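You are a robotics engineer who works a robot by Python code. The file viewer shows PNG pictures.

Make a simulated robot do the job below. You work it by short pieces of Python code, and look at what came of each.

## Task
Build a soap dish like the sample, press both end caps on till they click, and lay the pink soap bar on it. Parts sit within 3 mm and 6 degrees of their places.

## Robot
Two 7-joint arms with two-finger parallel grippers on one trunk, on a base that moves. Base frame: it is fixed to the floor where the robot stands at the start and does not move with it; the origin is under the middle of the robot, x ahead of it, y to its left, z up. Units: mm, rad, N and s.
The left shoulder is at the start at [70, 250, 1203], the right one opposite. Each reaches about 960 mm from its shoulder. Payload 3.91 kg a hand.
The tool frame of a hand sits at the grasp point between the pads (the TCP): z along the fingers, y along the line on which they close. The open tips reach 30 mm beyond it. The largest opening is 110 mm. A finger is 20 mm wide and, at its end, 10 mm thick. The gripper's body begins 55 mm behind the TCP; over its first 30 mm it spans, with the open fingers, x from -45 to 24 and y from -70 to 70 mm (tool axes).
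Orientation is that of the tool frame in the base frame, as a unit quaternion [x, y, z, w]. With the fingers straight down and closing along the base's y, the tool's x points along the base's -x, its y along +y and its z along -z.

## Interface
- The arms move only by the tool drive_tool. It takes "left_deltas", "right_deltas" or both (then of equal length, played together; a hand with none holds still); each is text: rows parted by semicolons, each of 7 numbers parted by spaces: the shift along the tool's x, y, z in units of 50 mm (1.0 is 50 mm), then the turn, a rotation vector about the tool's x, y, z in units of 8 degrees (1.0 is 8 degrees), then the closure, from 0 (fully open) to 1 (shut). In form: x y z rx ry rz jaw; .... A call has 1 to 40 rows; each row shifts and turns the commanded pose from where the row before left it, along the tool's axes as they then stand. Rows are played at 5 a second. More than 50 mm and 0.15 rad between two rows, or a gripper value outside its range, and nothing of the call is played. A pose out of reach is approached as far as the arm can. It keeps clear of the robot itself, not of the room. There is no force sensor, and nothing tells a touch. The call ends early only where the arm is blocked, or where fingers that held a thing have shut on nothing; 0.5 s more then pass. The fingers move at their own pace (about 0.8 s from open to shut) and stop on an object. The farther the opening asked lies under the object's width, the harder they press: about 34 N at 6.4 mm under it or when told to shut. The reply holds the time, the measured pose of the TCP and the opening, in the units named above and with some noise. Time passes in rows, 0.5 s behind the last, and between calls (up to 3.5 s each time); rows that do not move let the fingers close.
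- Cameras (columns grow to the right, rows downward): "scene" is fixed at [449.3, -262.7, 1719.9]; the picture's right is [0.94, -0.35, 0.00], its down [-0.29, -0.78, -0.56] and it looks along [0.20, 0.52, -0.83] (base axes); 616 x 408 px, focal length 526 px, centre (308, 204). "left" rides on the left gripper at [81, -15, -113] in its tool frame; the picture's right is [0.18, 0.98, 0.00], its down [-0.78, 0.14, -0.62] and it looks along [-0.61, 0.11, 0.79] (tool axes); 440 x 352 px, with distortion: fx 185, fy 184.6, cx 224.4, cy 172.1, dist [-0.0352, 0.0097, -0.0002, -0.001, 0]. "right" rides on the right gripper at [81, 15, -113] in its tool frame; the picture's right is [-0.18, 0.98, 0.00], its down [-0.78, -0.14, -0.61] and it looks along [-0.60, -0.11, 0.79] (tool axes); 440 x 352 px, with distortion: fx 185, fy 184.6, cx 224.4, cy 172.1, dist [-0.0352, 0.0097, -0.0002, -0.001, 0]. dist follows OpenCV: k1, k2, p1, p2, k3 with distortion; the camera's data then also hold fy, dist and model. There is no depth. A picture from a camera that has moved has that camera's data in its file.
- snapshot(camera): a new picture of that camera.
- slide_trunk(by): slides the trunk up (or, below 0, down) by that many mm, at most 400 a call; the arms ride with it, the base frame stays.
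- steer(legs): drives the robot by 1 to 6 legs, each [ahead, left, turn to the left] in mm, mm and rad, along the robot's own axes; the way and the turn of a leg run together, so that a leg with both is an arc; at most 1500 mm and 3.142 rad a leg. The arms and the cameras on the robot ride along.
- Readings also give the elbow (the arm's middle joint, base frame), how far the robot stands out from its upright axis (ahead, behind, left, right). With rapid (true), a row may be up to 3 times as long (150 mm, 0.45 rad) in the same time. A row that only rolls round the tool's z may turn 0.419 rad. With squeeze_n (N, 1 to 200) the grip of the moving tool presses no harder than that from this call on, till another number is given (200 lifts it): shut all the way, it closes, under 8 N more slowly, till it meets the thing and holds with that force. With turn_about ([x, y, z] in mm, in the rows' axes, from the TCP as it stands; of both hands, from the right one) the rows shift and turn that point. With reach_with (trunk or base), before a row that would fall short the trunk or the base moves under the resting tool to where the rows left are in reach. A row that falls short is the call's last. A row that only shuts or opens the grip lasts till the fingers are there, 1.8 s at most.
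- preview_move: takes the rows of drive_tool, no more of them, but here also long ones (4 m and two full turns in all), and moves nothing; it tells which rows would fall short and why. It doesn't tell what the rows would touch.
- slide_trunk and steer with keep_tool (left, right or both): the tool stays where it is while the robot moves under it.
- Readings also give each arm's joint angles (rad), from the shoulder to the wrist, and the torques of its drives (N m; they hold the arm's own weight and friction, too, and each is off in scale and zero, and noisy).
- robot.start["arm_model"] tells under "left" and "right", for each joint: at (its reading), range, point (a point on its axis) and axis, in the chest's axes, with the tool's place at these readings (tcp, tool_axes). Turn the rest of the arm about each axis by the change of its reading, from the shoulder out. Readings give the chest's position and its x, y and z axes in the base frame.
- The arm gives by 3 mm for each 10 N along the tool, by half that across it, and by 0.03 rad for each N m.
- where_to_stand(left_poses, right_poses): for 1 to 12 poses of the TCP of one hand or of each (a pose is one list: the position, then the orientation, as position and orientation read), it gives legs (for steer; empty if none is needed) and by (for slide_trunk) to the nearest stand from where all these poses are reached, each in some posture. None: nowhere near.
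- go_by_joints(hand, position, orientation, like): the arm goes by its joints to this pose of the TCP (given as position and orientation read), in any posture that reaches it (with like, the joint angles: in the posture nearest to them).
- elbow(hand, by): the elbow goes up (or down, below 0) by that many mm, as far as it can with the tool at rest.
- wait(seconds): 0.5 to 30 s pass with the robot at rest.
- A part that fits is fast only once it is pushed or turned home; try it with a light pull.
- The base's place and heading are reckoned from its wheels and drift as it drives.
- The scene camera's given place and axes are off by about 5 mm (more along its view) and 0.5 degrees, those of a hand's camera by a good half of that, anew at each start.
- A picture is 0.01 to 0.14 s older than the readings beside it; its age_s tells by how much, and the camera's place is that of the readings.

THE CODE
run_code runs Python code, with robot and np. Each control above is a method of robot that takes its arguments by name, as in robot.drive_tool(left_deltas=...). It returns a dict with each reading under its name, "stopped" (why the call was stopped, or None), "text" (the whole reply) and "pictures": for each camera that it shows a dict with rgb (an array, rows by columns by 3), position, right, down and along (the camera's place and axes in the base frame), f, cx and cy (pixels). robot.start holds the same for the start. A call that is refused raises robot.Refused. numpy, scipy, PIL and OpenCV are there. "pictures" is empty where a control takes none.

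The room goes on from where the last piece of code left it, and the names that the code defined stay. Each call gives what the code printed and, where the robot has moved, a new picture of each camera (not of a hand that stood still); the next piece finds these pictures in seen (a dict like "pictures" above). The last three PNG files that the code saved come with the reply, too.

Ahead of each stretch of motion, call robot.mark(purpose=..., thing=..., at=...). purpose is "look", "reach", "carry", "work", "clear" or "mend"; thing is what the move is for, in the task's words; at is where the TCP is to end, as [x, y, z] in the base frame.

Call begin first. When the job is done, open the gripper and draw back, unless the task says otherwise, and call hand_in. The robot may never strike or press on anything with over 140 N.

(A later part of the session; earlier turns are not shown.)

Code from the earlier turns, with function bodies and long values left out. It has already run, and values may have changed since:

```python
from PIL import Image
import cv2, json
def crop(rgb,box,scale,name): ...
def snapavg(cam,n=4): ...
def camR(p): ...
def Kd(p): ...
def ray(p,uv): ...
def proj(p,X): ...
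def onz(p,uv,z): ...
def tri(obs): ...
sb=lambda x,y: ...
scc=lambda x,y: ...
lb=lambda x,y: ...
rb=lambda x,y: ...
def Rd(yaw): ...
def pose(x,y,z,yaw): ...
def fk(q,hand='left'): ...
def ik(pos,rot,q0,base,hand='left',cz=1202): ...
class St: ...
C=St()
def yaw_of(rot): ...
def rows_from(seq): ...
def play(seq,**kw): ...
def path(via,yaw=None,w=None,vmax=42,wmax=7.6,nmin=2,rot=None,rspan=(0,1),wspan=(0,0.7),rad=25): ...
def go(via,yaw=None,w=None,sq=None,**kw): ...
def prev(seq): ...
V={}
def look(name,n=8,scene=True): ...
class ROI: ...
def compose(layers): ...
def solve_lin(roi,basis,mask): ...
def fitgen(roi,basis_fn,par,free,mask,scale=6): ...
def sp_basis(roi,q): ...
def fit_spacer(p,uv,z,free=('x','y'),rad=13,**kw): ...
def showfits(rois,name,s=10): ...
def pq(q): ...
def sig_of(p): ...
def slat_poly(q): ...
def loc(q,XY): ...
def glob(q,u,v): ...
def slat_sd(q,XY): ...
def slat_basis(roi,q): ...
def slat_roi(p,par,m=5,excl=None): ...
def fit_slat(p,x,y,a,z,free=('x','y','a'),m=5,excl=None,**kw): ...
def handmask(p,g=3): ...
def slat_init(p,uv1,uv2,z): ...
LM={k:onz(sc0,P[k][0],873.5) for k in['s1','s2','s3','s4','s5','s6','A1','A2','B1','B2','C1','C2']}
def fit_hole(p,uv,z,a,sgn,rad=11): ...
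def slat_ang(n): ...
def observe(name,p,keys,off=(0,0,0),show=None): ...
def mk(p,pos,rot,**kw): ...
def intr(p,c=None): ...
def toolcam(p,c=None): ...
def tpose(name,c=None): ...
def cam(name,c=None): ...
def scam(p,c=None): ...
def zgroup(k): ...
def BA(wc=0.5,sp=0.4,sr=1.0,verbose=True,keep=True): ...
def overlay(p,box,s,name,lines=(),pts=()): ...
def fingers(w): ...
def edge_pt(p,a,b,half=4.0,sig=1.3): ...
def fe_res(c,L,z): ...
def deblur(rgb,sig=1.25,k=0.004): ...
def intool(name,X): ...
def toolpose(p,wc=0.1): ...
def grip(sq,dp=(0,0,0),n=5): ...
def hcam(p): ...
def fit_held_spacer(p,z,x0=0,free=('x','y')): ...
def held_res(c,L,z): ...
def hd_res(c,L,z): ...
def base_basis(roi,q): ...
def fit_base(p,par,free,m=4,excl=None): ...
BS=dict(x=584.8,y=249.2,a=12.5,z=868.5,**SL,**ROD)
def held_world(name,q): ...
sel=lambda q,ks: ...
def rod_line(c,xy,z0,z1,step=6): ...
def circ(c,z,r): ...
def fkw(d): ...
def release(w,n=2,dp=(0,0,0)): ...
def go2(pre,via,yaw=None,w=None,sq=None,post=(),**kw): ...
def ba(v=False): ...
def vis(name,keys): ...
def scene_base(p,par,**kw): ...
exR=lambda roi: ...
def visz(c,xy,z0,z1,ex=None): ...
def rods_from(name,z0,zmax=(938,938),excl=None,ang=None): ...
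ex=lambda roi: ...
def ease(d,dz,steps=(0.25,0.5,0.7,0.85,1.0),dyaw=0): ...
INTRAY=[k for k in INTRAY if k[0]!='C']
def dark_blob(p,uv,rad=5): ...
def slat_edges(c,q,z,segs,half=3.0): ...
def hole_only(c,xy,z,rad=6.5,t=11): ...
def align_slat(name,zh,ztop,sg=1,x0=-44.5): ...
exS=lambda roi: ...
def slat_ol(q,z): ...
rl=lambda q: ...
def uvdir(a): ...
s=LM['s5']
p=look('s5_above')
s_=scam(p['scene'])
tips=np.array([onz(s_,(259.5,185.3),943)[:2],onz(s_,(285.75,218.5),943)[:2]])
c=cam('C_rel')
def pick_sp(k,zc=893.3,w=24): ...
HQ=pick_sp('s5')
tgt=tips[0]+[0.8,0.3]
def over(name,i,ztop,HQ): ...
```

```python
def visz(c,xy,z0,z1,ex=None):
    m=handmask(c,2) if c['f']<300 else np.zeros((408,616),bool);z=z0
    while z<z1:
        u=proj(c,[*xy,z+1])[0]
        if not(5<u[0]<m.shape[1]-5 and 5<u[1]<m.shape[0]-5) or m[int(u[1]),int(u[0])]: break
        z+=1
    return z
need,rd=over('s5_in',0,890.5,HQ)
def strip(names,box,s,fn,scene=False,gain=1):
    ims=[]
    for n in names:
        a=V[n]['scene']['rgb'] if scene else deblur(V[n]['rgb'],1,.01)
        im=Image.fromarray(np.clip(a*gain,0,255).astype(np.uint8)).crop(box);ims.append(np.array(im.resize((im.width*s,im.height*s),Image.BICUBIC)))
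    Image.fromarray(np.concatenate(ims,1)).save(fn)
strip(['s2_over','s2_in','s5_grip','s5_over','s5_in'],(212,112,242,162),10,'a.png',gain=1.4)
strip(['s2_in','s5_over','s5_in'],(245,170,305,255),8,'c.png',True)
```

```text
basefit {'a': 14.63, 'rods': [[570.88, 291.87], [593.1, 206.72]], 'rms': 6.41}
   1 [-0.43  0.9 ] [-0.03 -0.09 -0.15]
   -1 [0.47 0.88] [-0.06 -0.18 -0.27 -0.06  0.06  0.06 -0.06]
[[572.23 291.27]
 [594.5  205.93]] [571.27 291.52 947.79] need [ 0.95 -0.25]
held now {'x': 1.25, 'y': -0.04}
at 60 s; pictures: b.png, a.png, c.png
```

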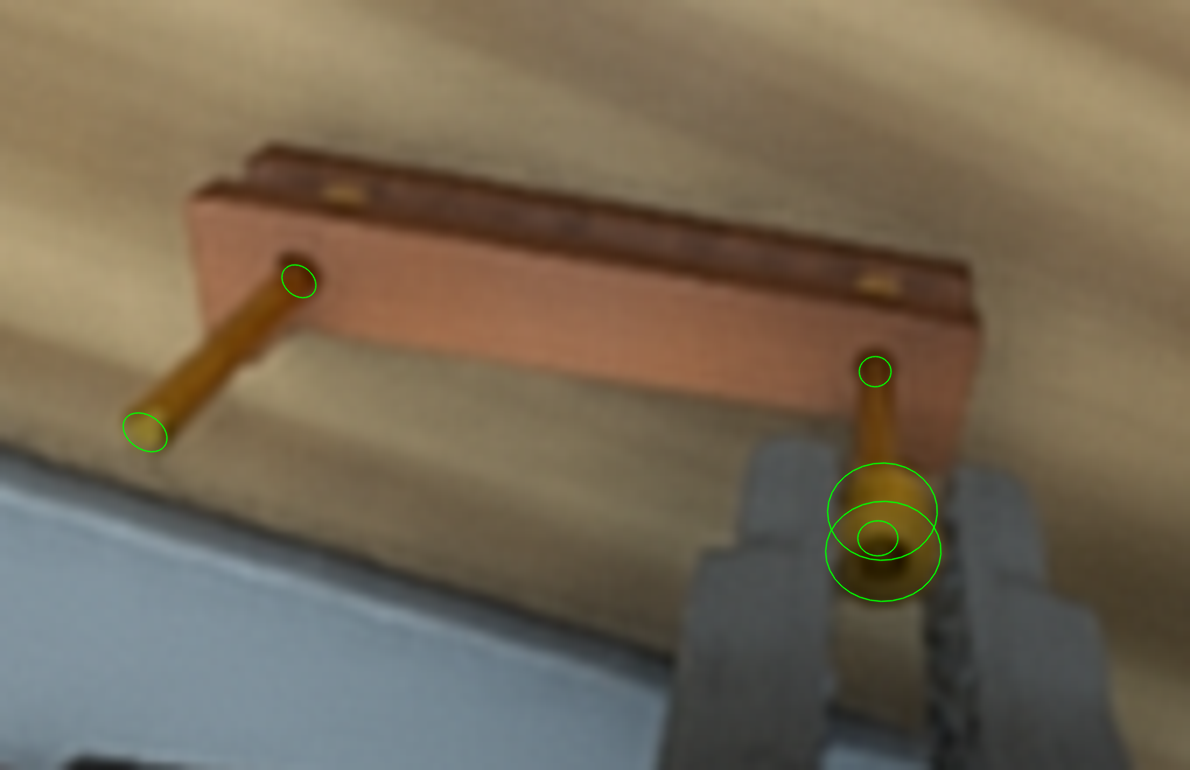

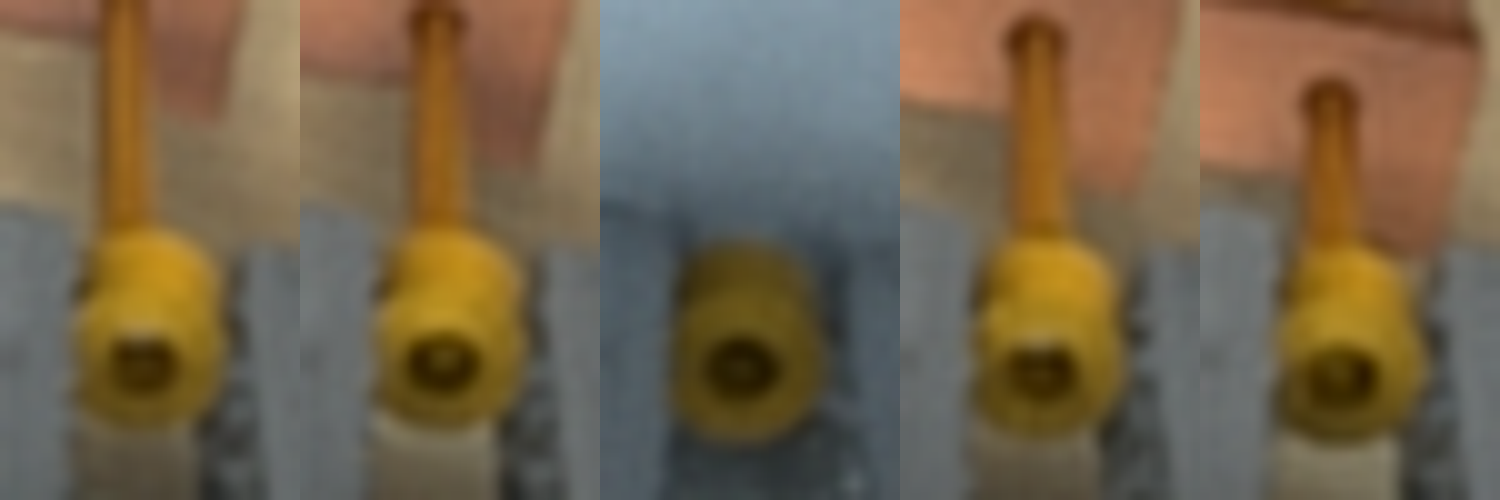

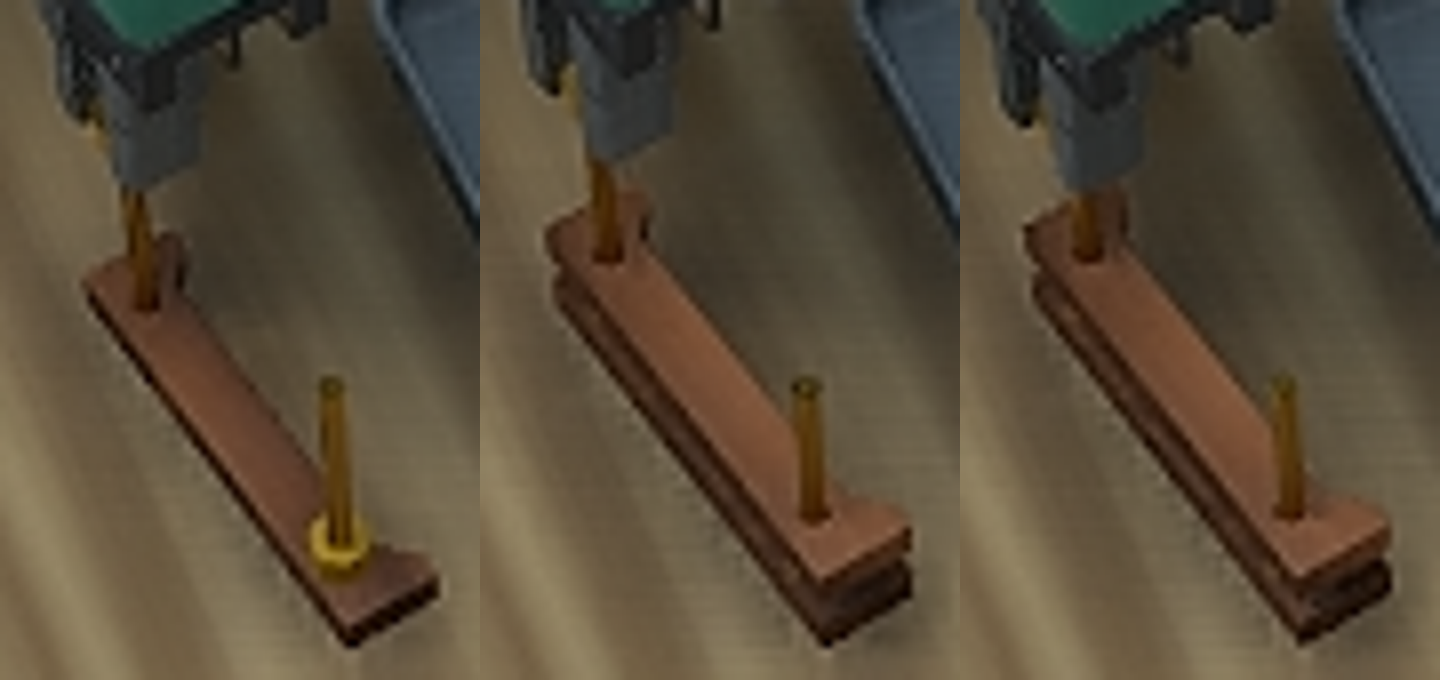

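```python
go([(C.p[0]+0.8,C.p[1],925.3)],vmax=15)
p=look('s5_down',6);print(sel(fit_held_spacer(p,HQ['z'],0)[0],'xy'))
def next_sp(k,yaw=10,w=27,zup=1010):
    robot.mark(purpose="clear",thing="yellow spacer",at=[float(C.p[0]),float(C.p[1]),990])
    play(release(28,1))
    reach_sp(k,yaw,w,zup)
def reach_sp(k,yaw=10,w=27,zup=1010,**kw):
    s=LM[k]
    robot.mark(purpose="reach",thing="yellow spacer",at=[float(s[0]),float(s[1]),894])
    go([(C.p[0],C.p[1],zup),(s[0],s[1],980),(s[0]+0.5,s[1],930 if k=='s3' else 922)],yaw=yaw,w=w,vmax=42,rad=30,**kw)
    n=k+'_above';p=look(n)
    observe(n,cam(n),vis(n,INTRAY));ba([n]);print(intool(n,LM[k]))
    crop(p['scene']['rgb'],(245,170,325,255),10,'a.png')
assert C.last['stopped'] is None and abs(C.last['left_position'][2]-C.p[2])<3
next_sp('s6')
```

```text
t 60.9 rows 5 cmd [572.97 291.1  925.3 ] err [-0.27  0.4   0.9 ] rot err mrad [1.74 2.23 2.38] w 12.7 stopped None
   q [0.932, 1.792, -1.283, 2.152, 1.491, -1.218, 1.112] tau [4.19, 13.69, 8.15, -0.72, 0.15, 0.11, -0.05] chest [24.6, -24.2, 1202.1]
{'x': 0.16, 'y': 0.07}
t 61.5 rows 1 cmd [572.97 291.1  925.3 ] err [1.13 1.4  1.3 ] rot err mrad [1.5  4.22 2.38] w 27.8 stopped None
   q [0.93, 1.792, -1.283, 2.149, 1.494, -1.216, 1.108] tau [4.23, 14.31, 8.24, -0.35, 0.15, -0.06, -0.09] chest [24.7, -24.2, 1202.1]
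t 65.0 rows 15 cmd [878.71 264.76 922.  ] err [1.39 0.14 0.8 ] rot err mrad [ 0.    0.   -2.27] w 27.8 stopped None
   q [1.15, 1.073, -1.093, 1.028, 1.347, -1.552, 0.555] tau [18.97, 11.06, 7.67, 0.69, 0.21, -0.05, -0.05] chest [26.2, -23.9, 1202.2]
s6_above s6 [226.86 132.71] d [0.24 0.62] rms 2.9
s6_above A2 [340.67  96.21] d [0.06 0.75] rms 1.5
cost 83.9 n 138 ext [-2.54 -0.93 -0.32 -0.06  5.52  0.15 -0.1   0.09  0.31] +- [0.29 0.21 0.42 0.75 1.72 0.93 0.17 0.29 0.33] 
 scene [  0.29 -12.7    7.97  -0.01  -2.85  -5.07] z {'sl': 872.96, 'sp': 871.02} [0.43 0.45]
s6_above [-0.35 -0.29 -0.12 -0.07  0.09  0.08] {'s6': [-0.02, -0.03], 'A2': [0.01, -0.01]}
[ 1.64  0.59 51.43]
at 65 s; pictures: scene, left, a.png
```

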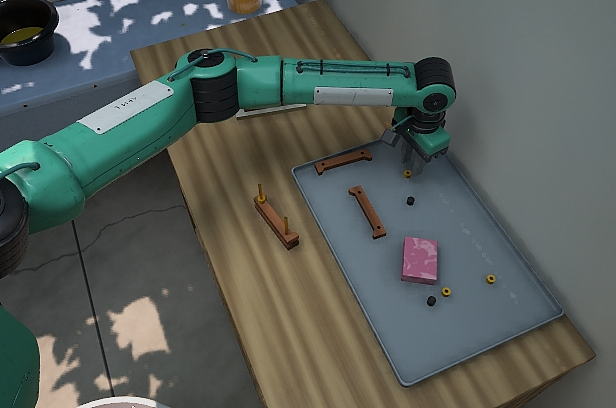

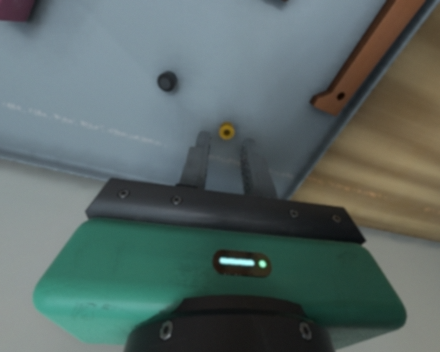

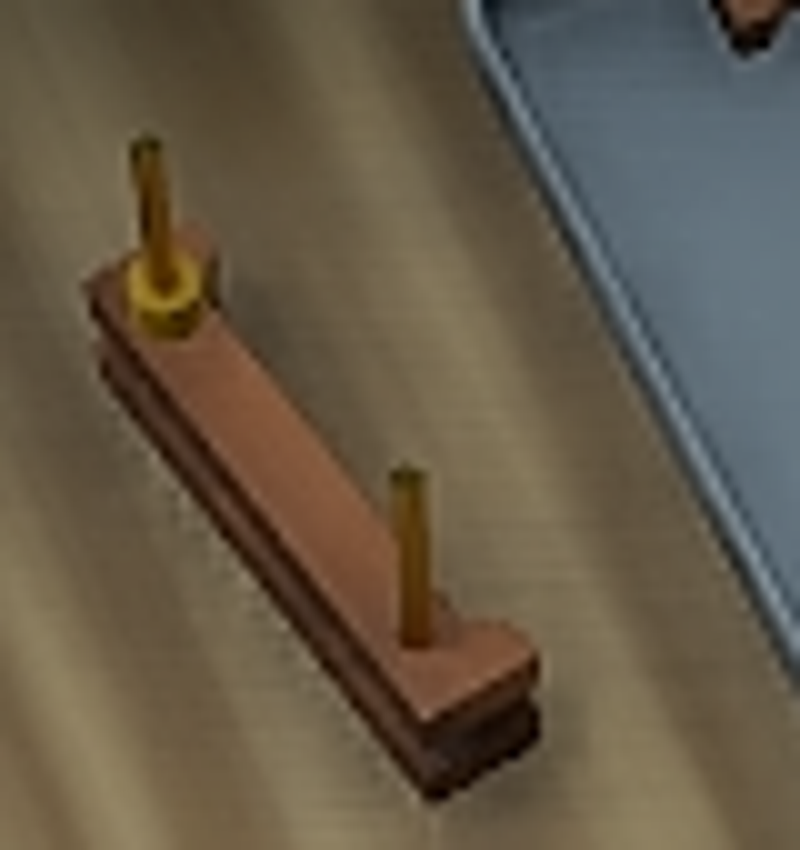

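```python
HQ=pick_sp('s6');HQ['other']=1
assert 11<C.last['left_gripper_width']<15
tgt=np.array([594.3,206.0])-HQ['x']*uvdir(14)[0]
robot.mark(purpose="carry",thing="yellow spacer",at=[float(tgt[0]),float(tgt[1]),926])
go([(C.p[0],C.p[1],985),(*tgt,1020),(*tgt,984)],yaw=14,vmax=40,rad=30)
need,rd=over('s6_over',1,890.5,HQ)
```

```text
t 65.9 rows 3 cmd [877.36 264.99 893.3 ] err [ 1.04 -0.59  1.8 ] rot err mrad [-0.17  1.99 -0.28] w 25.0 stopped None
   q [1.103, 1.063, -1.091, 1.012, 1.349, -1.506, 0.55] tau [18.5, 11.84, 7.78, 0.93, 0.23, 0.01, -0.07] chest [26.4, -23.9, 1202.2]
t 67.0 rows 1 cmd [877.36 264.99 893.3 ] err [ 0.94 -0.29  1.8 ] rot err mrad [-0.35  3.99 -2.27] w 13.6 stopped None
   q [1.105, 1.059, -1.091, 1.007, 1.349, -1.508, 0.546] tau [18.13, 11.12, 6.82, 0.98, 0.33, -0.01, -0.13] chest [25.9, -23.8, 1202.2]
s6_grip A2 [356.46 109.21] d [-1.14  0.3 ] rms 1.6
cost 85.8 n 140 ext [-2.51 -0.9  -0.35 -0.1   5.49  0.35 -0.08  0.11  0.31] +- [0.28 0.21 0.42 0.75 1.72 0.91 0.16 0.29 0.33] 
 scene [  0.14 -12.61   8.01  -0.1   -2.9   -5.36] z {'sl': 872.91, 'sp': 870.97} [0.43 0.45]
s6_grip [-0.38  0.31  0.23  0.12  0.12  0.05] {'A2': [0.04, -0.01]}
{'x': 0.56, 'y': 0.08, 'z': -23.77} from world [-0.44 -0.37 23.77]
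t 70.5 rows 15 cmd [593.76 205.87 984.  ] err [-2.06  1.93 -0.1 ] rot err mrad [-0.24  1.98 -1.84] w 13.6 stopped None
   q [0.976, 1.597, -1.066, 2.175, 1.529, -1.485, 1.297] tau [7.59, 12.23, 8.08, -1.0, 0.17, -0.04, -0.07] chest [24.8, -25.1, 1203.3]
s6_over s3 [ 59.98 187.6 ] d [ 0.91 -0.38] rms 3.2
s6_over s4 [ 60.56 217.08] d [ 0.73 -0.32] rms 3.0
cost 90.1 n 144 ext [-2.52 -0.84 -0.31  0.15  5.5   0.49 -0.12  0.13  0.29] +- [0.28 0.21 0.42 0.74 1.71 0.89 0.16 0.28 0.33] 
 scene [  0.05 -12.29   8.53  -0.57  -2.77  -5.54] z {'sl': 872.88, 'sp': 870.92} [0.43 0.45]
s6_over [ 0.15 -0.42  0.49 -0.72 -0.6  -0.33] {'s3': [-0.09, 0.07], 's4': [0.0, -0.02]}
 basefit {'a': 13.52, 'rods': [[572.29, 291.07], [592.85, 205.5]], 'rms': 4.76}
   1 [-0.91  0.41] [-0.   -0.12 -0.12 -0.03 -0.    0.03 -0.03]
   -1 [-0.41  0.91] [ 0.06 -0.03 -0.    0.03 -0.    0.09]
[[573.14 291.94]
 [593.75 206.19]] [592.21 207.26 960.54] need [ 1.54 -1.08]
held now {'x': 1.39, 'y': 0.14}
at 70 s; pictures: scene, left, b.png
```

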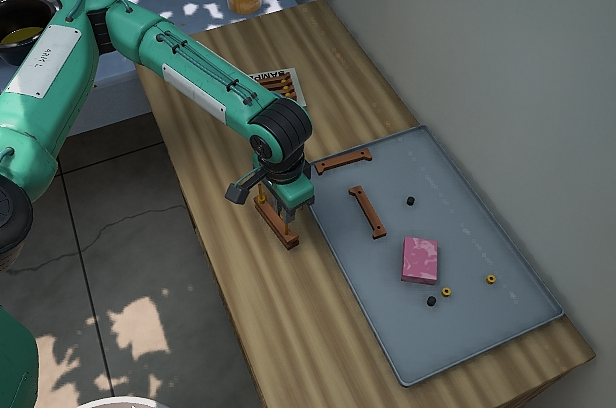

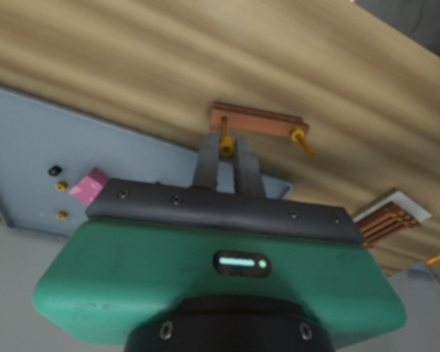

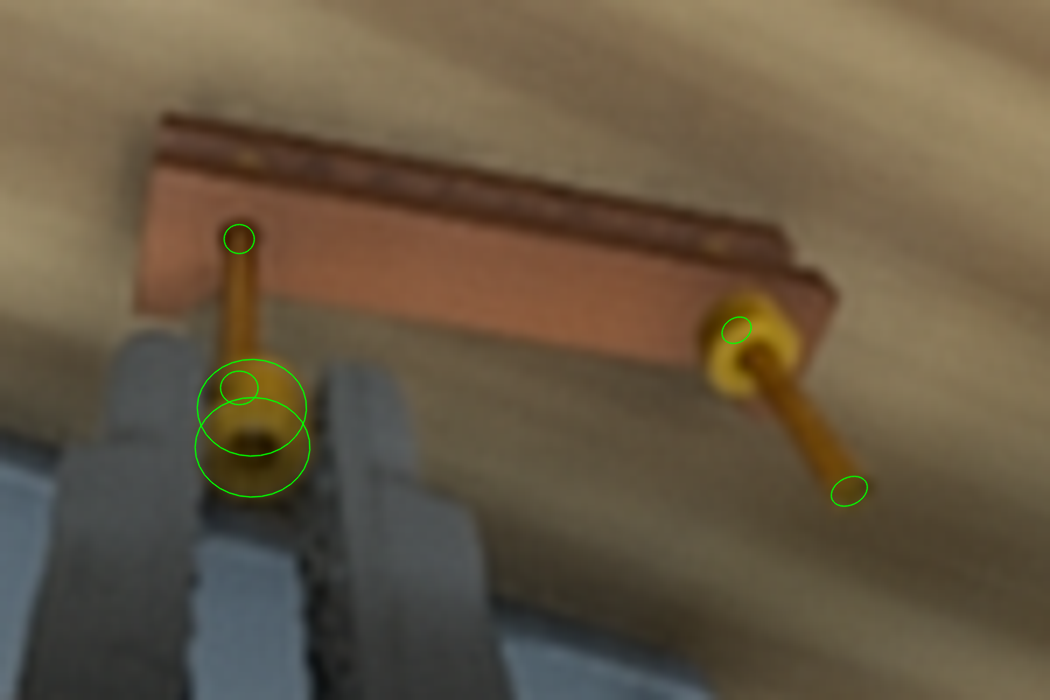

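```python
ease((1.3,-1.0),-13.5)
need,rd=over('s6_in',1,890.5,HQ)
strip(['s6_grip','s6_over','s6_in'],(212,112,242,162),10,'a.png',gain=1.4)
```

```text
t 71.8 rows 5 cmd [595.06 204.87 970.5 ] err [-1.06  0.53 -0.7 ] rot err mrad [-0.24  1.98 -1.84] w 13.6 stopped None
   q [0.955, 1.583, -1.082, 2.164, 1.503, -1.459, 1.3] tau [7.82, 12.14, 8.23, -1.02, 0.14, -0.03, -0.1] chest [24.9, -25.1, 1203.3]
s6_in s3 [ 55.53 192.96] d [ 0.68 -0.14] rms 4.0
s6_in s4 [ 56.84 222.62] d [ 0.54 -0.15] rms 3.9
cost 92.1 n 148 ext [-2.52 -0.81 -0.3   0.29  5.51  0.62 -0.14  0.13  0.29] +- [0.28 0.21 0.42 0.73 1.7  0.87 0.16 0.28 0.33] 
 scene [  0.03 -12.11   8.81  -0.81  -2.65  -5.67] z {'sl': 872.86, 'sp': 870.89} [0.43 0.45]
s6_in [ 0.02 -0.35  0.29 -0.46 -0.32 -0.36] {'s3': [-0.07, 0.02], 's4': [0.0, -0.01]}
 basefit {'a': 13.26, 'rods': [[573.02, 289.66], [593.21, 204.0]], 'rms': 4.75}
   1 [-0.92  0.4 ] [-0.03 -0.12 -0.03  0.03  0.03 -0.03 -0.06]
   -1 [-0.43  0.9 ] [ 0.06 -0.09]
[[574.26 291.17]
 [594.49 205.32]] [594.88 204.78 946.02] need [-0.39  0.54]
held now {'x': 1.43, 'y': -0.0}
at 72 s; pictures: scene, left, b.png, a.png
```

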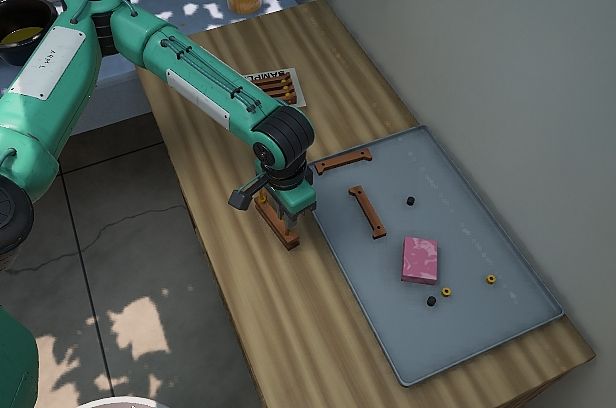

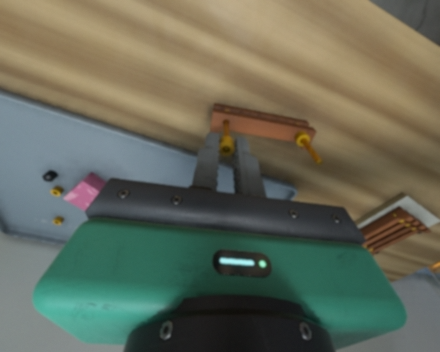

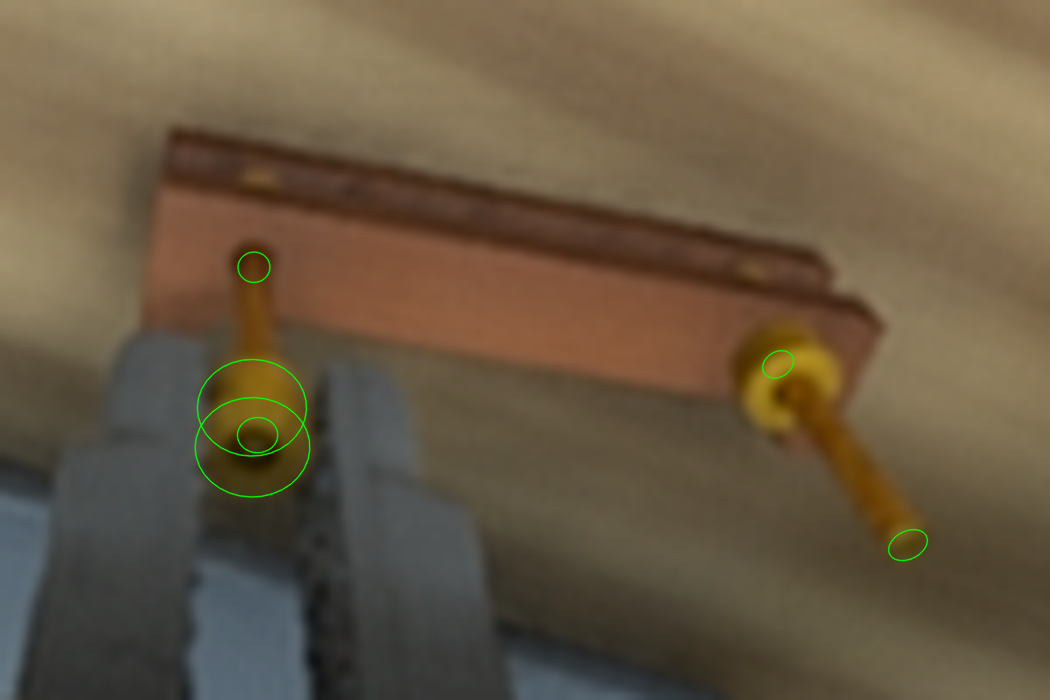

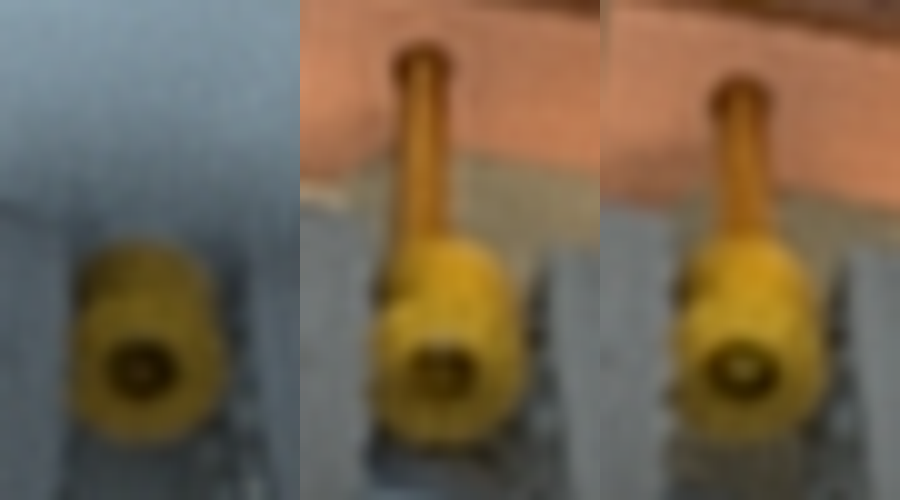

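```python
go([(C.p[0]-0.3,C.p[1]+0.4,925.8)],vmax=15)
assert C.last['stopped'] is None and abs(C.last['left_position'][2]-C.p[2])<3
robot.mark(purpose="clear",thing="yellow spacer",at=[float(C.p[0]),float(C.p[1]),990])
play(release(28,1))
p=look('s6_rel',10)
def ortho(c,x0,x1,y0,y1,z,s=6,rgb=None):
    X,Y=np.meshgrid(x0+(np.arange(int((x1-x0)*s))+.5)/s,y1-(np.arange(int((y1-y0)*s))+.5)/s)
    u=proj(c,np.stack([X.ravel(),Y.ravel(),np.full(X.size,z)],1)).reshape(*X.shape,2)-.5
    im=cv2.remap((c['rgb'] if rgb is None else rgb).astype(np.float32),u[...,0].astype(np.float32),u[...,1].astype(np.float32),cv2.INTER_CUBIC)
    return np.clip(im,0,255).astype(np.uint8)
ims=[ortho(cam(n),680,860,320,380,873,6,deblur(V[n]['rgb'],1,.01)*1.3) for n in('s5_above','C_near','C_rel')]
Image.fromarray(np.concatenate(ims,0)).save('a.png')
for n in('s5_above','C_near','C_rel'):print(cam(n)['position'])
print(LM['A1'],LM['A2'],LM['B1'],LM['B2'])
```

```text
t 73.2 rows 5 cmd [594.76 205.27 925.8 ] err [-1.06  0.43  0.6 ] rot err mrad [-0.24  1.98 -1.84] w 13.6 stopped None
   q [0.885, 1.564, -1.134, 2.145, 1.428, -1.363, 1.309] tau [8.06, 13.25, 8.09, -0.59, 0.24, -0.04, -0.13] chest [24.9, -25.1, 1203.3]
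t 73.8 rows 1 cmd [594.76 205.27 925.8 ] err [-0.96  0.13  0.3 ] rot err mrad [-0.49  3.97 -1.84] w 28.7 stopped None
   q [0.885, 1.562, -1.134, 2.143, 1.429, -1.363, 1.309] tau [8.41, 13.91, 8.24, -0.02, 0.18, 0.02, -0.09] chest [25.0, -25.1, 1203.3]
[ 793.84  276.58 1035.52]
[ 549.9   318.55 1094.21]
[ 548.01  317.93 1026.33]
[723.32 345.45 872.86] [811.7  344.06 872.86] [764.08 253.7  872.86] [765.22 165.65 872.86]
at 74 s; pictures: scene, left, a.png
```

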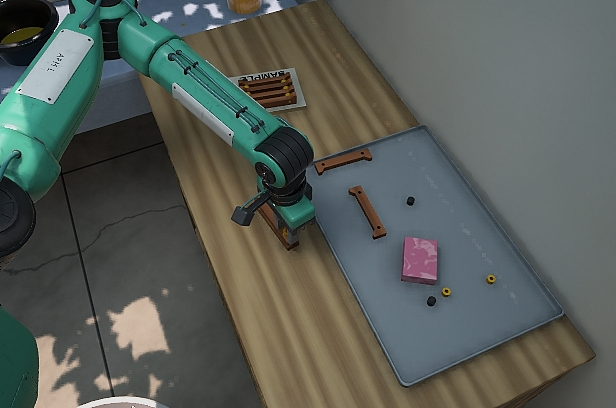

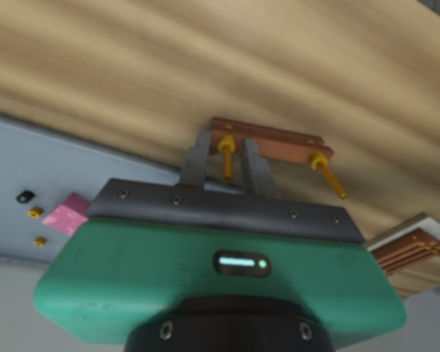

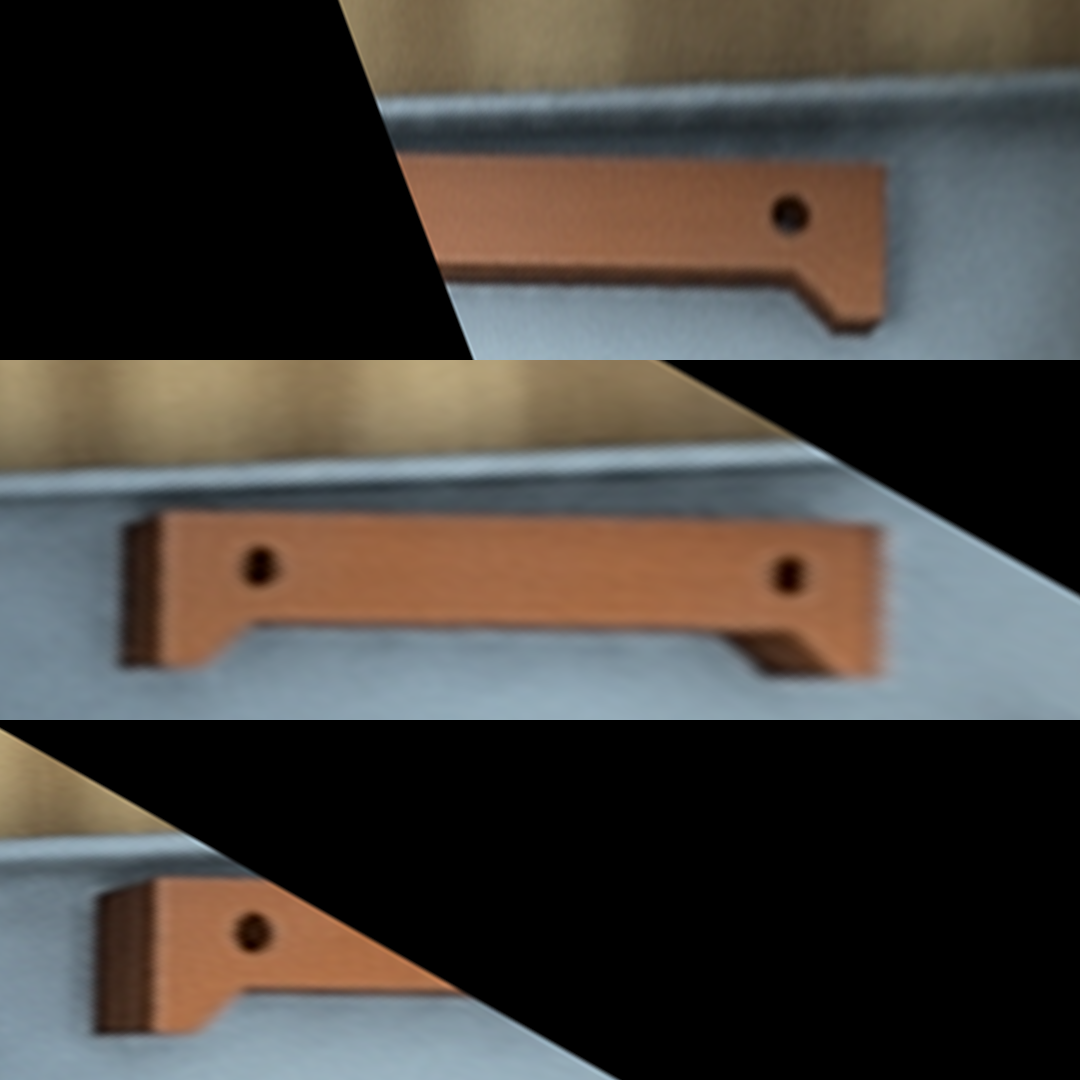

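```python
BS.update(z=890.5,H=52.5)
rd,a=rods_from('s6_rel',912,(938,938),lambda roi:roi.down(np.maximum.reduce([roi.cyl(rd[0],890,902,10),roi.cyl(rd[1],890,902,10),(loc(BS,roi.at(882.5))[0]<-9)*1.]),.1)>.5);print(rd)
overlay(dict(cam('s6_rel'),rgb=deblur(p['rgb'],1,.01)),(190,105,360,210),7,'b.png',[circ(x,z,7) for x in rd for z in(890.5,900.5)]+[circ(x,943,2.5) for x in rd]+[slat_ol(dict(BS,x=rd[:,0].mean(),y=rd[:,1].mean(),a=a),z) for z in(868.7,890.5)])
cB=(LM['B1']+LM['B2'])/2;aB=slat_ang('B')%360;print(cB,aB)
robot.mark(purpose="reach",thing="slat",at=[float(cB[0]),float(cB[1]),894])
go([(C.p[0],C.p[1],1012),(cB[0],cB[1],985),(cB[0],cB[1],923)],yaw=aB-90,w=28,vmax=40,rad=30,rspan=(0.2,0.95))
p=look('B_above',10)
observe('B_above',cam('B_above'),vis('B_above',INTRAY));ba(['B_above']);print(intool('B_above',LM['B1']),intool('B_above',LM['B2']))
crop(p['scene']['rgb'],(245,170,325,255),10,'a.png')
```

```text
basefit {'a': 12.65, 'rods': [[573.67, 291.38], [592.94, 205.51]], 'rms': 5.69}
   1 [-0.92  0.4 ] [-0.03 -0.06 -0.   -0.    0.03  0.12]
   -1 [-0.43  0.9 ] [ 0.03  0.06  0.06 -0.03 -0.06 -0.  ]
[[574.29 292.28]
 [593.6  206.22]]
[764.65 209.67 872.86] 180.7468331645294
t 77.5 rows 16 cmd [764.65 209.67 923.  ] err [-0.55 -0.17 -0.2 ] rot err mrad [-1.46  7.06  2.51] w 28.7 stopped None
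   q [1.004, 1.265, -1.077, 1.576, 1.41, -1.52, 2.332] tau [15.6, 12.2, 9.75, 0.59, 0.23, -0.1, -0.16] chest [25.4, -24.8, 1202.4]
B_above B1 [218.14 171.99] d [0.77 1.59] rms 2.5
B_above B2 [235.25  89.  ] d [1.2  2.27] rms 3.1
cost 106.0 n 152 ext [-2.45 -0.83 -0.47  0.25  5.95  0.74 -0.19  0.09  0.24] +- [0.28 0.2  0.42 0.73 1.69 0.87 0.16 0.28 0.32] 
 scene [ -0.06 -12.23   8.62  -0.32  -2.56  -5.7 ] z {'sl': 873.27, 'sp': 871.28} [0.41 0.44]
B_above [ 0.79 -0.98 -0.59 -0.3  -0.19  0.06] {'B1': [-0.02, -0.09], 'B2': [-0.04, -0.05]}
[-45.14  -0.45  48.78] [42.87 -0.05 48.97]
at 77 s; pictures: scene, left, b.png, a.png
```

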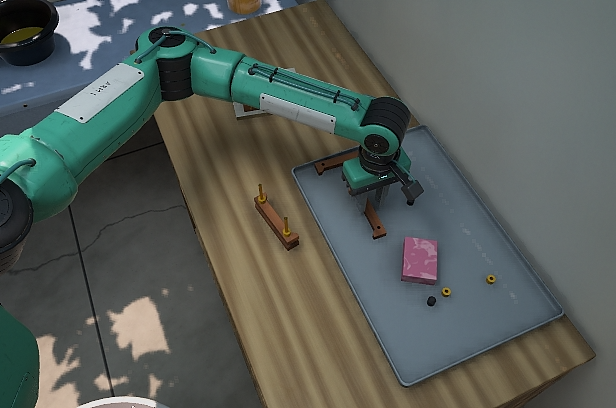

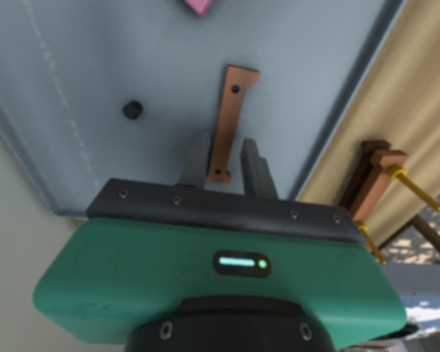

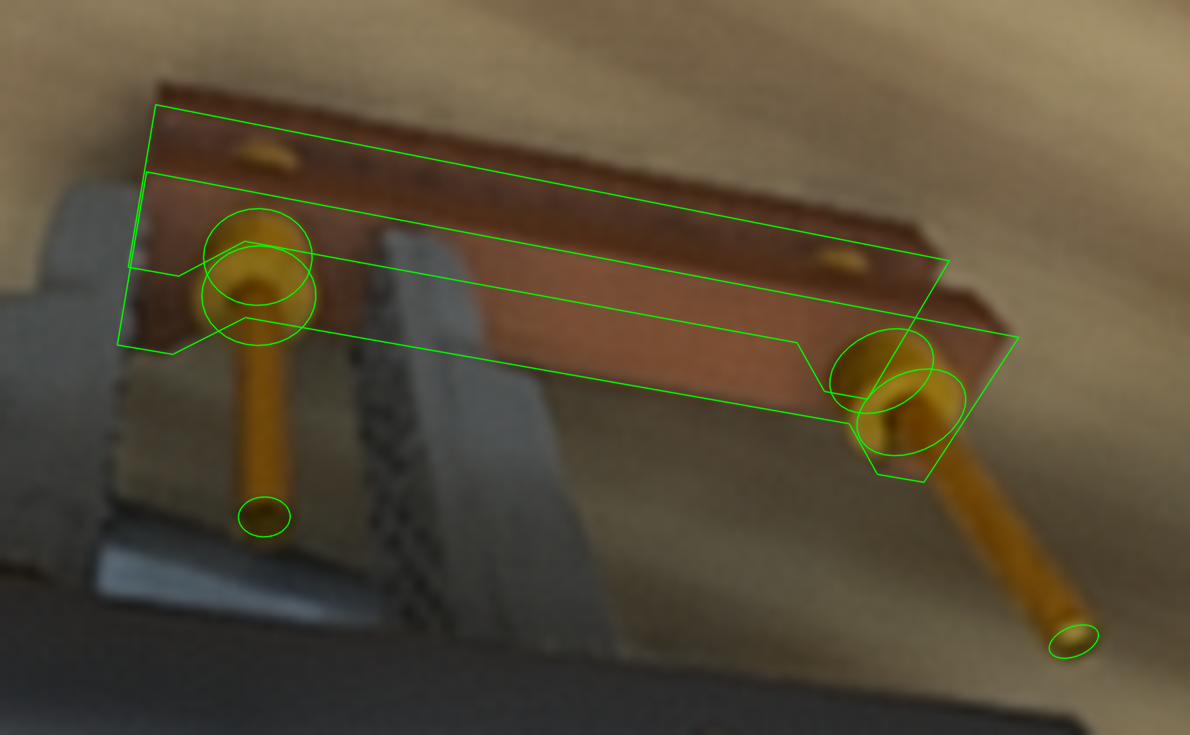

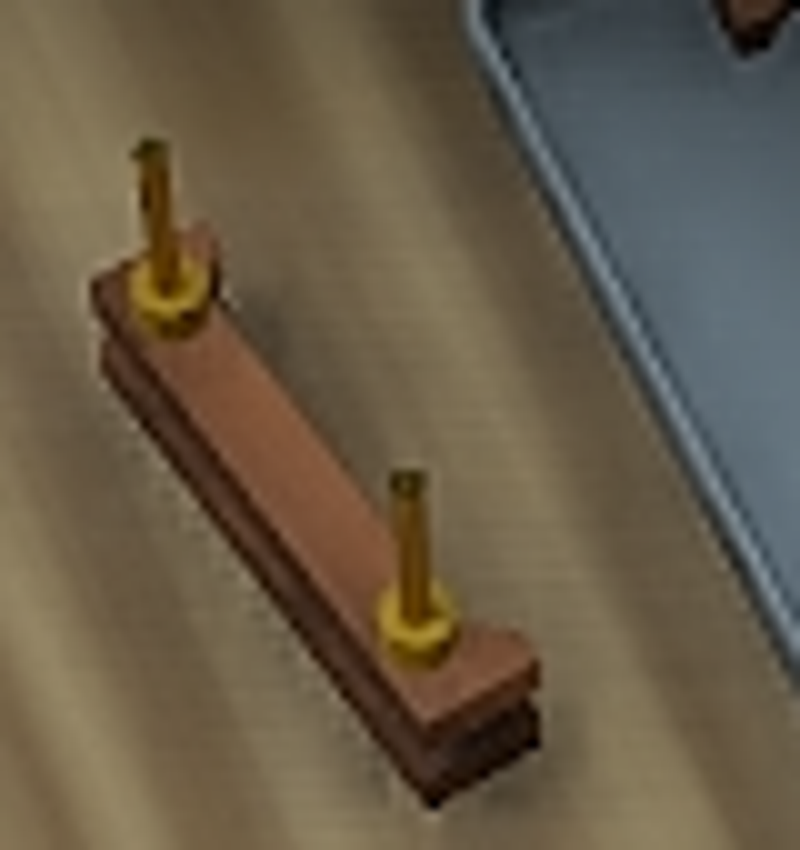

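```python
go([(C.p[0]+0.2,C.p[1]+0.9,893.7)],vmax=16,w=25,nmin=3)
grip(20)
INTRAY=[k for k in INTRAY if k[0]!='B']
p=look('B_grip',10,scene=False)
zh=LM['B1'][2]-tpose('B_grip')[0][2];print(zh,pq(hole_only(hcam(p),(-44,0),zh)))
assert 15.5<C.last['left_gripper_width']<19
BS.update(x=rd[:,0].mean(),y=rd[:,1].mean(),a=12.7)
robot.mark(purpose="carry",thing="slat",at=[583.5,246,936])
go([(C.p[0],C.p[1],1000),(583.4,246,1020),(583.4,246,982)],yaw=12.6-90,vmax=40,rad=40,rspan=(0.1,0.93),wmax=8.2)
p=look('B_over',12)
observe('B_over',cam('B_over'),vis('B_over',INTRAY));ba(['B_over'])
Q,wl,wr=align_slat('B_over',zh,890.5)
overlay(scam(p['scene']),(250,190,310,255),15,'a.png',[slat_ol(Q,Q['z']),slat_ol(Q,890.5)]+rl(Q))
overlay(dict(cam('B_over'),rgb=deblur(p['rgb'],1,.01)),(205,50,275,140),12,'c.png',[slat_ol(Q,890.5),slat_ol(Q,Q['z']),slat_ol(Q,868.7)[-3:-1]])
```

```text
t 78.5 rows 3 cmd [764.85 210.57 893.7 ] err [-0.55  0.03  0.6 ] rot err mrad [-1.42  1.41 -1.72] w 25.3 stopped None
   q [0.962, 1.251, -1.087, 1.557, 1.389, -1.466, 2.325] tau [12.39, 11.99, 7.17, 0.2, 0.25, 0.2, -0.12] chest [24.7, -23.8, 1201.9]
t 79.3 rows 1 cmd [764.85 210.57 893.7 ] err [-0.65 -0.17  0.6 ] rot err mrad [-1.42  1.41 -1.72] w 17.2 stopped None
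   q [0.962, 1.251, -1.087, 1.559, 1.389, -1.466, 2.325] tau [13.07, 10.83, 7.49, -0.23, 0.34, 0.2, -0.16] chest [24.9, -23.9, 1201.8]
-21.448083282361722 {'x': -42.57, 'y': 0.3, 'rh': 3.29, 't': 8.07, 'rms': 1.69}
t 85.5 rows 30 cmd [583.4 246.  982. ] err [-1.3  0.5  0.9] rot err mrad [2.5  3.12 2.65] w 17.2 stopped None
   q [1.012, 1.716, -1.147, 2.187, 1.559, -1.421, -0.387] tau [5.68, 12.09, 8.13, -0.79, 0.11, 0.02, -0.05] chest [24.8, -23.3, 1201.8]
B_over A1 [374.34  83.45] d [-0.34  0.  ] rms 1.8
B_over A2 [423.08 114.94] d [-0.33 -0.08] rms 2.7
cost 106.4 n 156 ext [-2.46 -0.83 -0.48  0.22  6.1   0.73 -0.2   0.09  0.23] +- [0.28 0.2  0.42 0.72 1.67 0.86 0.16 0.28 0.32] 
 scene [ -0.06 -12.32   8.56  -0.22  -2.57  -5.66] z {'sl': 873.27, 'sp': 871.27} [0.41 0.43]
B_over [ 0.13  0.08  0.14  0.11 -0.2  -0.06] {'A1': [0.02, -0.01], 'A2': [0.0, 0.03]}
held holes (hand frame) [-42.59  -0.2  -21.45] [ 47.47  -0.73 -21.45] {'rh': 3.29, 't': 7.82}
held world L,R [572.3  288.12 961.45] [591.32 202.   961.2 ] a 12.45
lower edges vs held pose: end,end,long x5,horn [(1.57, 74), (1.87, 80), (0.06, 25), (-0.75, 59), (-0.91, 71), (-1.52, 69), (-1.97, 58), (0.84, 53)]
held edges                                     [(-0.8, 44), (-0.56, 34), (-0.65, 26), (1.14, 70), (0.56, 37), (-1.68, 50), (-3.13, 25), (0.84, 14)]
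scene: held R hole [592.03 204.3  961.2 ]
  rod R from it along [-0.96  0.29] [-0.9  -1.02 -1.47 -1.32 -1.41 -2.7  -2.55  0.96]
at 86 s; pictures: scene, left, a.png, c.png
```

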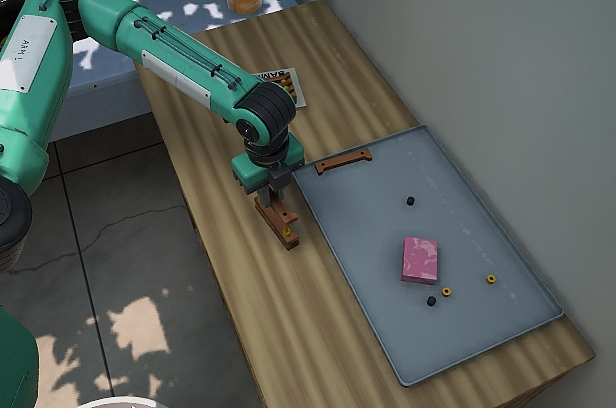

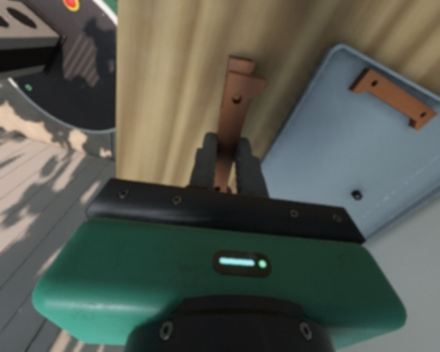

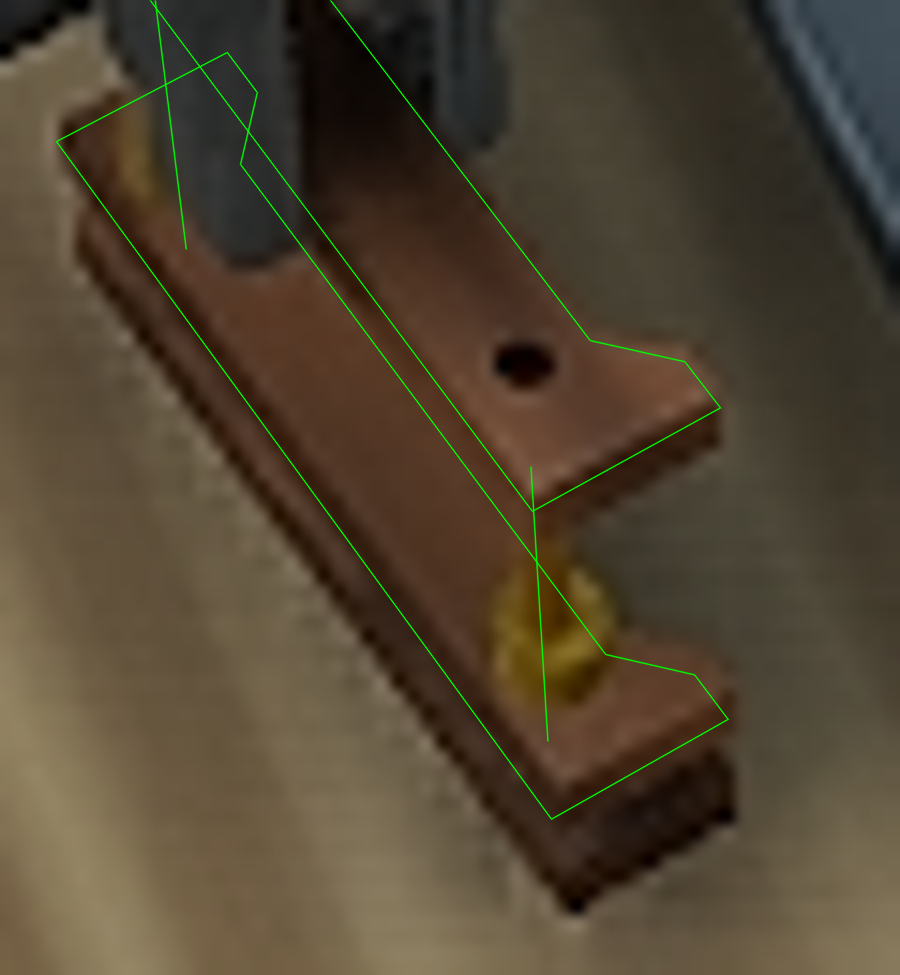

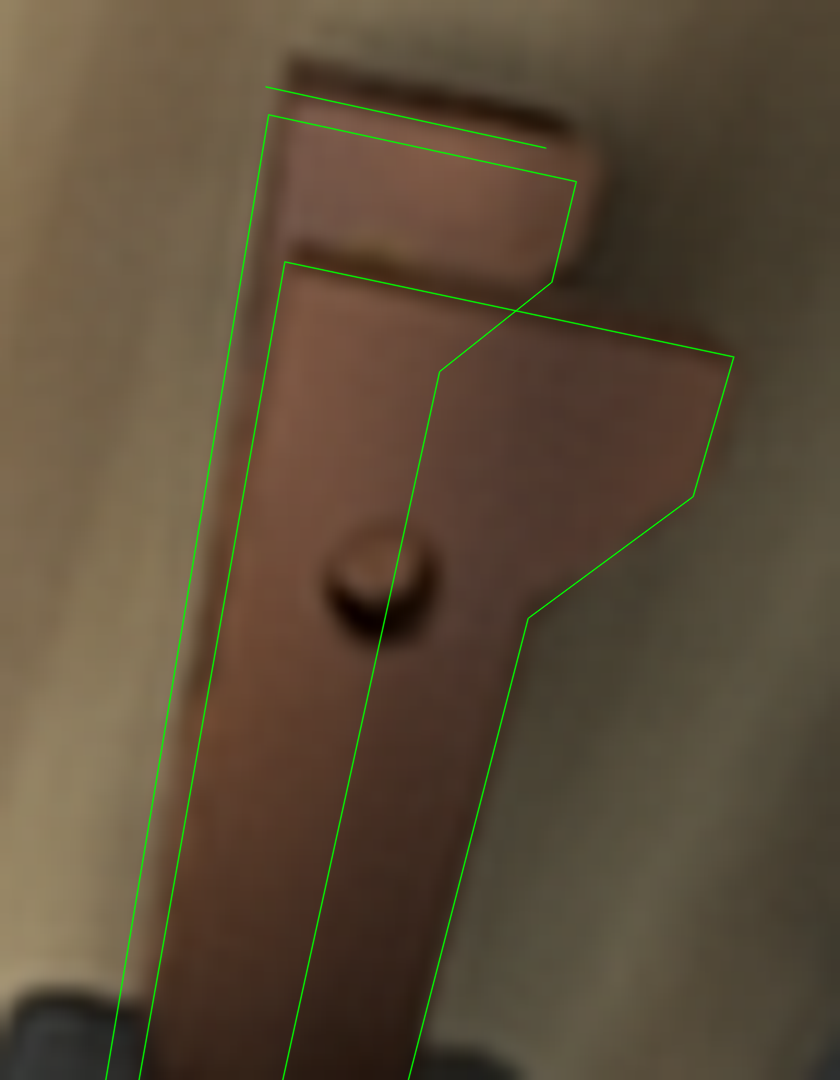

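```python
eu,ev=uvdir(12.7)
ease(2.0*eu+2.0*ev,-4,steps=(0.5,1.0),dyaw=0.4)
def slat_check(n,zh,ztop,sg=1,x0=-44.5,box=(205,50,275,140)):
    p=look(n,12);vs=vis(n,INTRAY)
    if vs: observe(n,cam(n),vs);ba([n])
    Q,wl,wr=align_slat(n,zh,ztop,sg,x0)
    overlay(scam(p['scene']),(250,185,310,250),15,'a.png',[slat_ol(Q,Q['z']),slat_ol(Q,ztop)]+rl(Q))
    overlay(dict(cam(n),rgb=deblur(p['rgb'],1,.01)*1.2),box,12,'c.png',[slat_ol(Q,ztop),slat_ol(Q,Q['z']),slat_ol(Q,868.7)[-3:-1] if sg>0 else slat_ol(Q,868.7)[:4]])
    return Q
Q=slat_check('B_near',zh,890.5,1,-42.6)
```

```text
t 86.3 rows 2 cmd [584.91 248.39 978.  ] err [-1.11  0.81  1.6 ] rot err mrad [ 2.49  3.13 -1.52] w 17.2 stopped None
   q [1.005, 1.717, -1.154, 2.178, 1.553, -1.408, -0.396] tau [5.6, 11.42, 7.93, -1.0, 0.14, 0.06, -0.04] chest [24.9, -23.4, 1201.8]
B_near A1 [373.09  86.37] d [-0.4   0.48] rms 1.9
B_near A2 [422.33 117.89] d [-0.26  0.31] rms 2.8
cost 107.8 n 160 ext [-2.46 -0.83 -0.5   0.28  6.15  0.67 -0.2   0.09  0.23] +- [0.28 0.2  0.41 0.72 1.66 0.85 0.16 0.28 0.32] 
 scene [ -0.1  -12.25   8.54  -0.3   -2.65  -5.61] z {'sl': 873.31, 'sp': 871.3} [0.4  0.43]
B_near [ 0.01  0.35 -0.02  0.18  0.11  0.02] {'A1': [0.06, -0.06], 'A2': [-0.05, 0.02]}
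held holes (hand frame) [-42.7   -0.14 -21.45] [ 47.5   -0.72 -21.45] {'rh': 3.29, 't': 3.66}
held world L,R [574.2  291.05 957.68] [593.32 204.95 957.43] a 12.53
lower edges vs held pose: end,end,long x5,horn [(-0.91, 85), (-0.68, 71), (-0.9, 12), (1.68, 58), (1.57, 51), (1.45, 58), (1.56, 39), (-1.58, 58)]
held edges                                     [(-0.96, 41), (-0.7, 31), (-1.27, 7), (-0.24, 36), (0.05, 28), (-1.65, 51), (-3.15, 25), (1.34, 17)]
scene: held R hole [593.97 207.03 957.43]
  rod R from it along [-0.96  0.29] [-0.18 -0.03 -0.   -1.92 -2.79 -3.    0.12 -1.38]
at 86 s; pictures: scene, left, a.png, c.png
```

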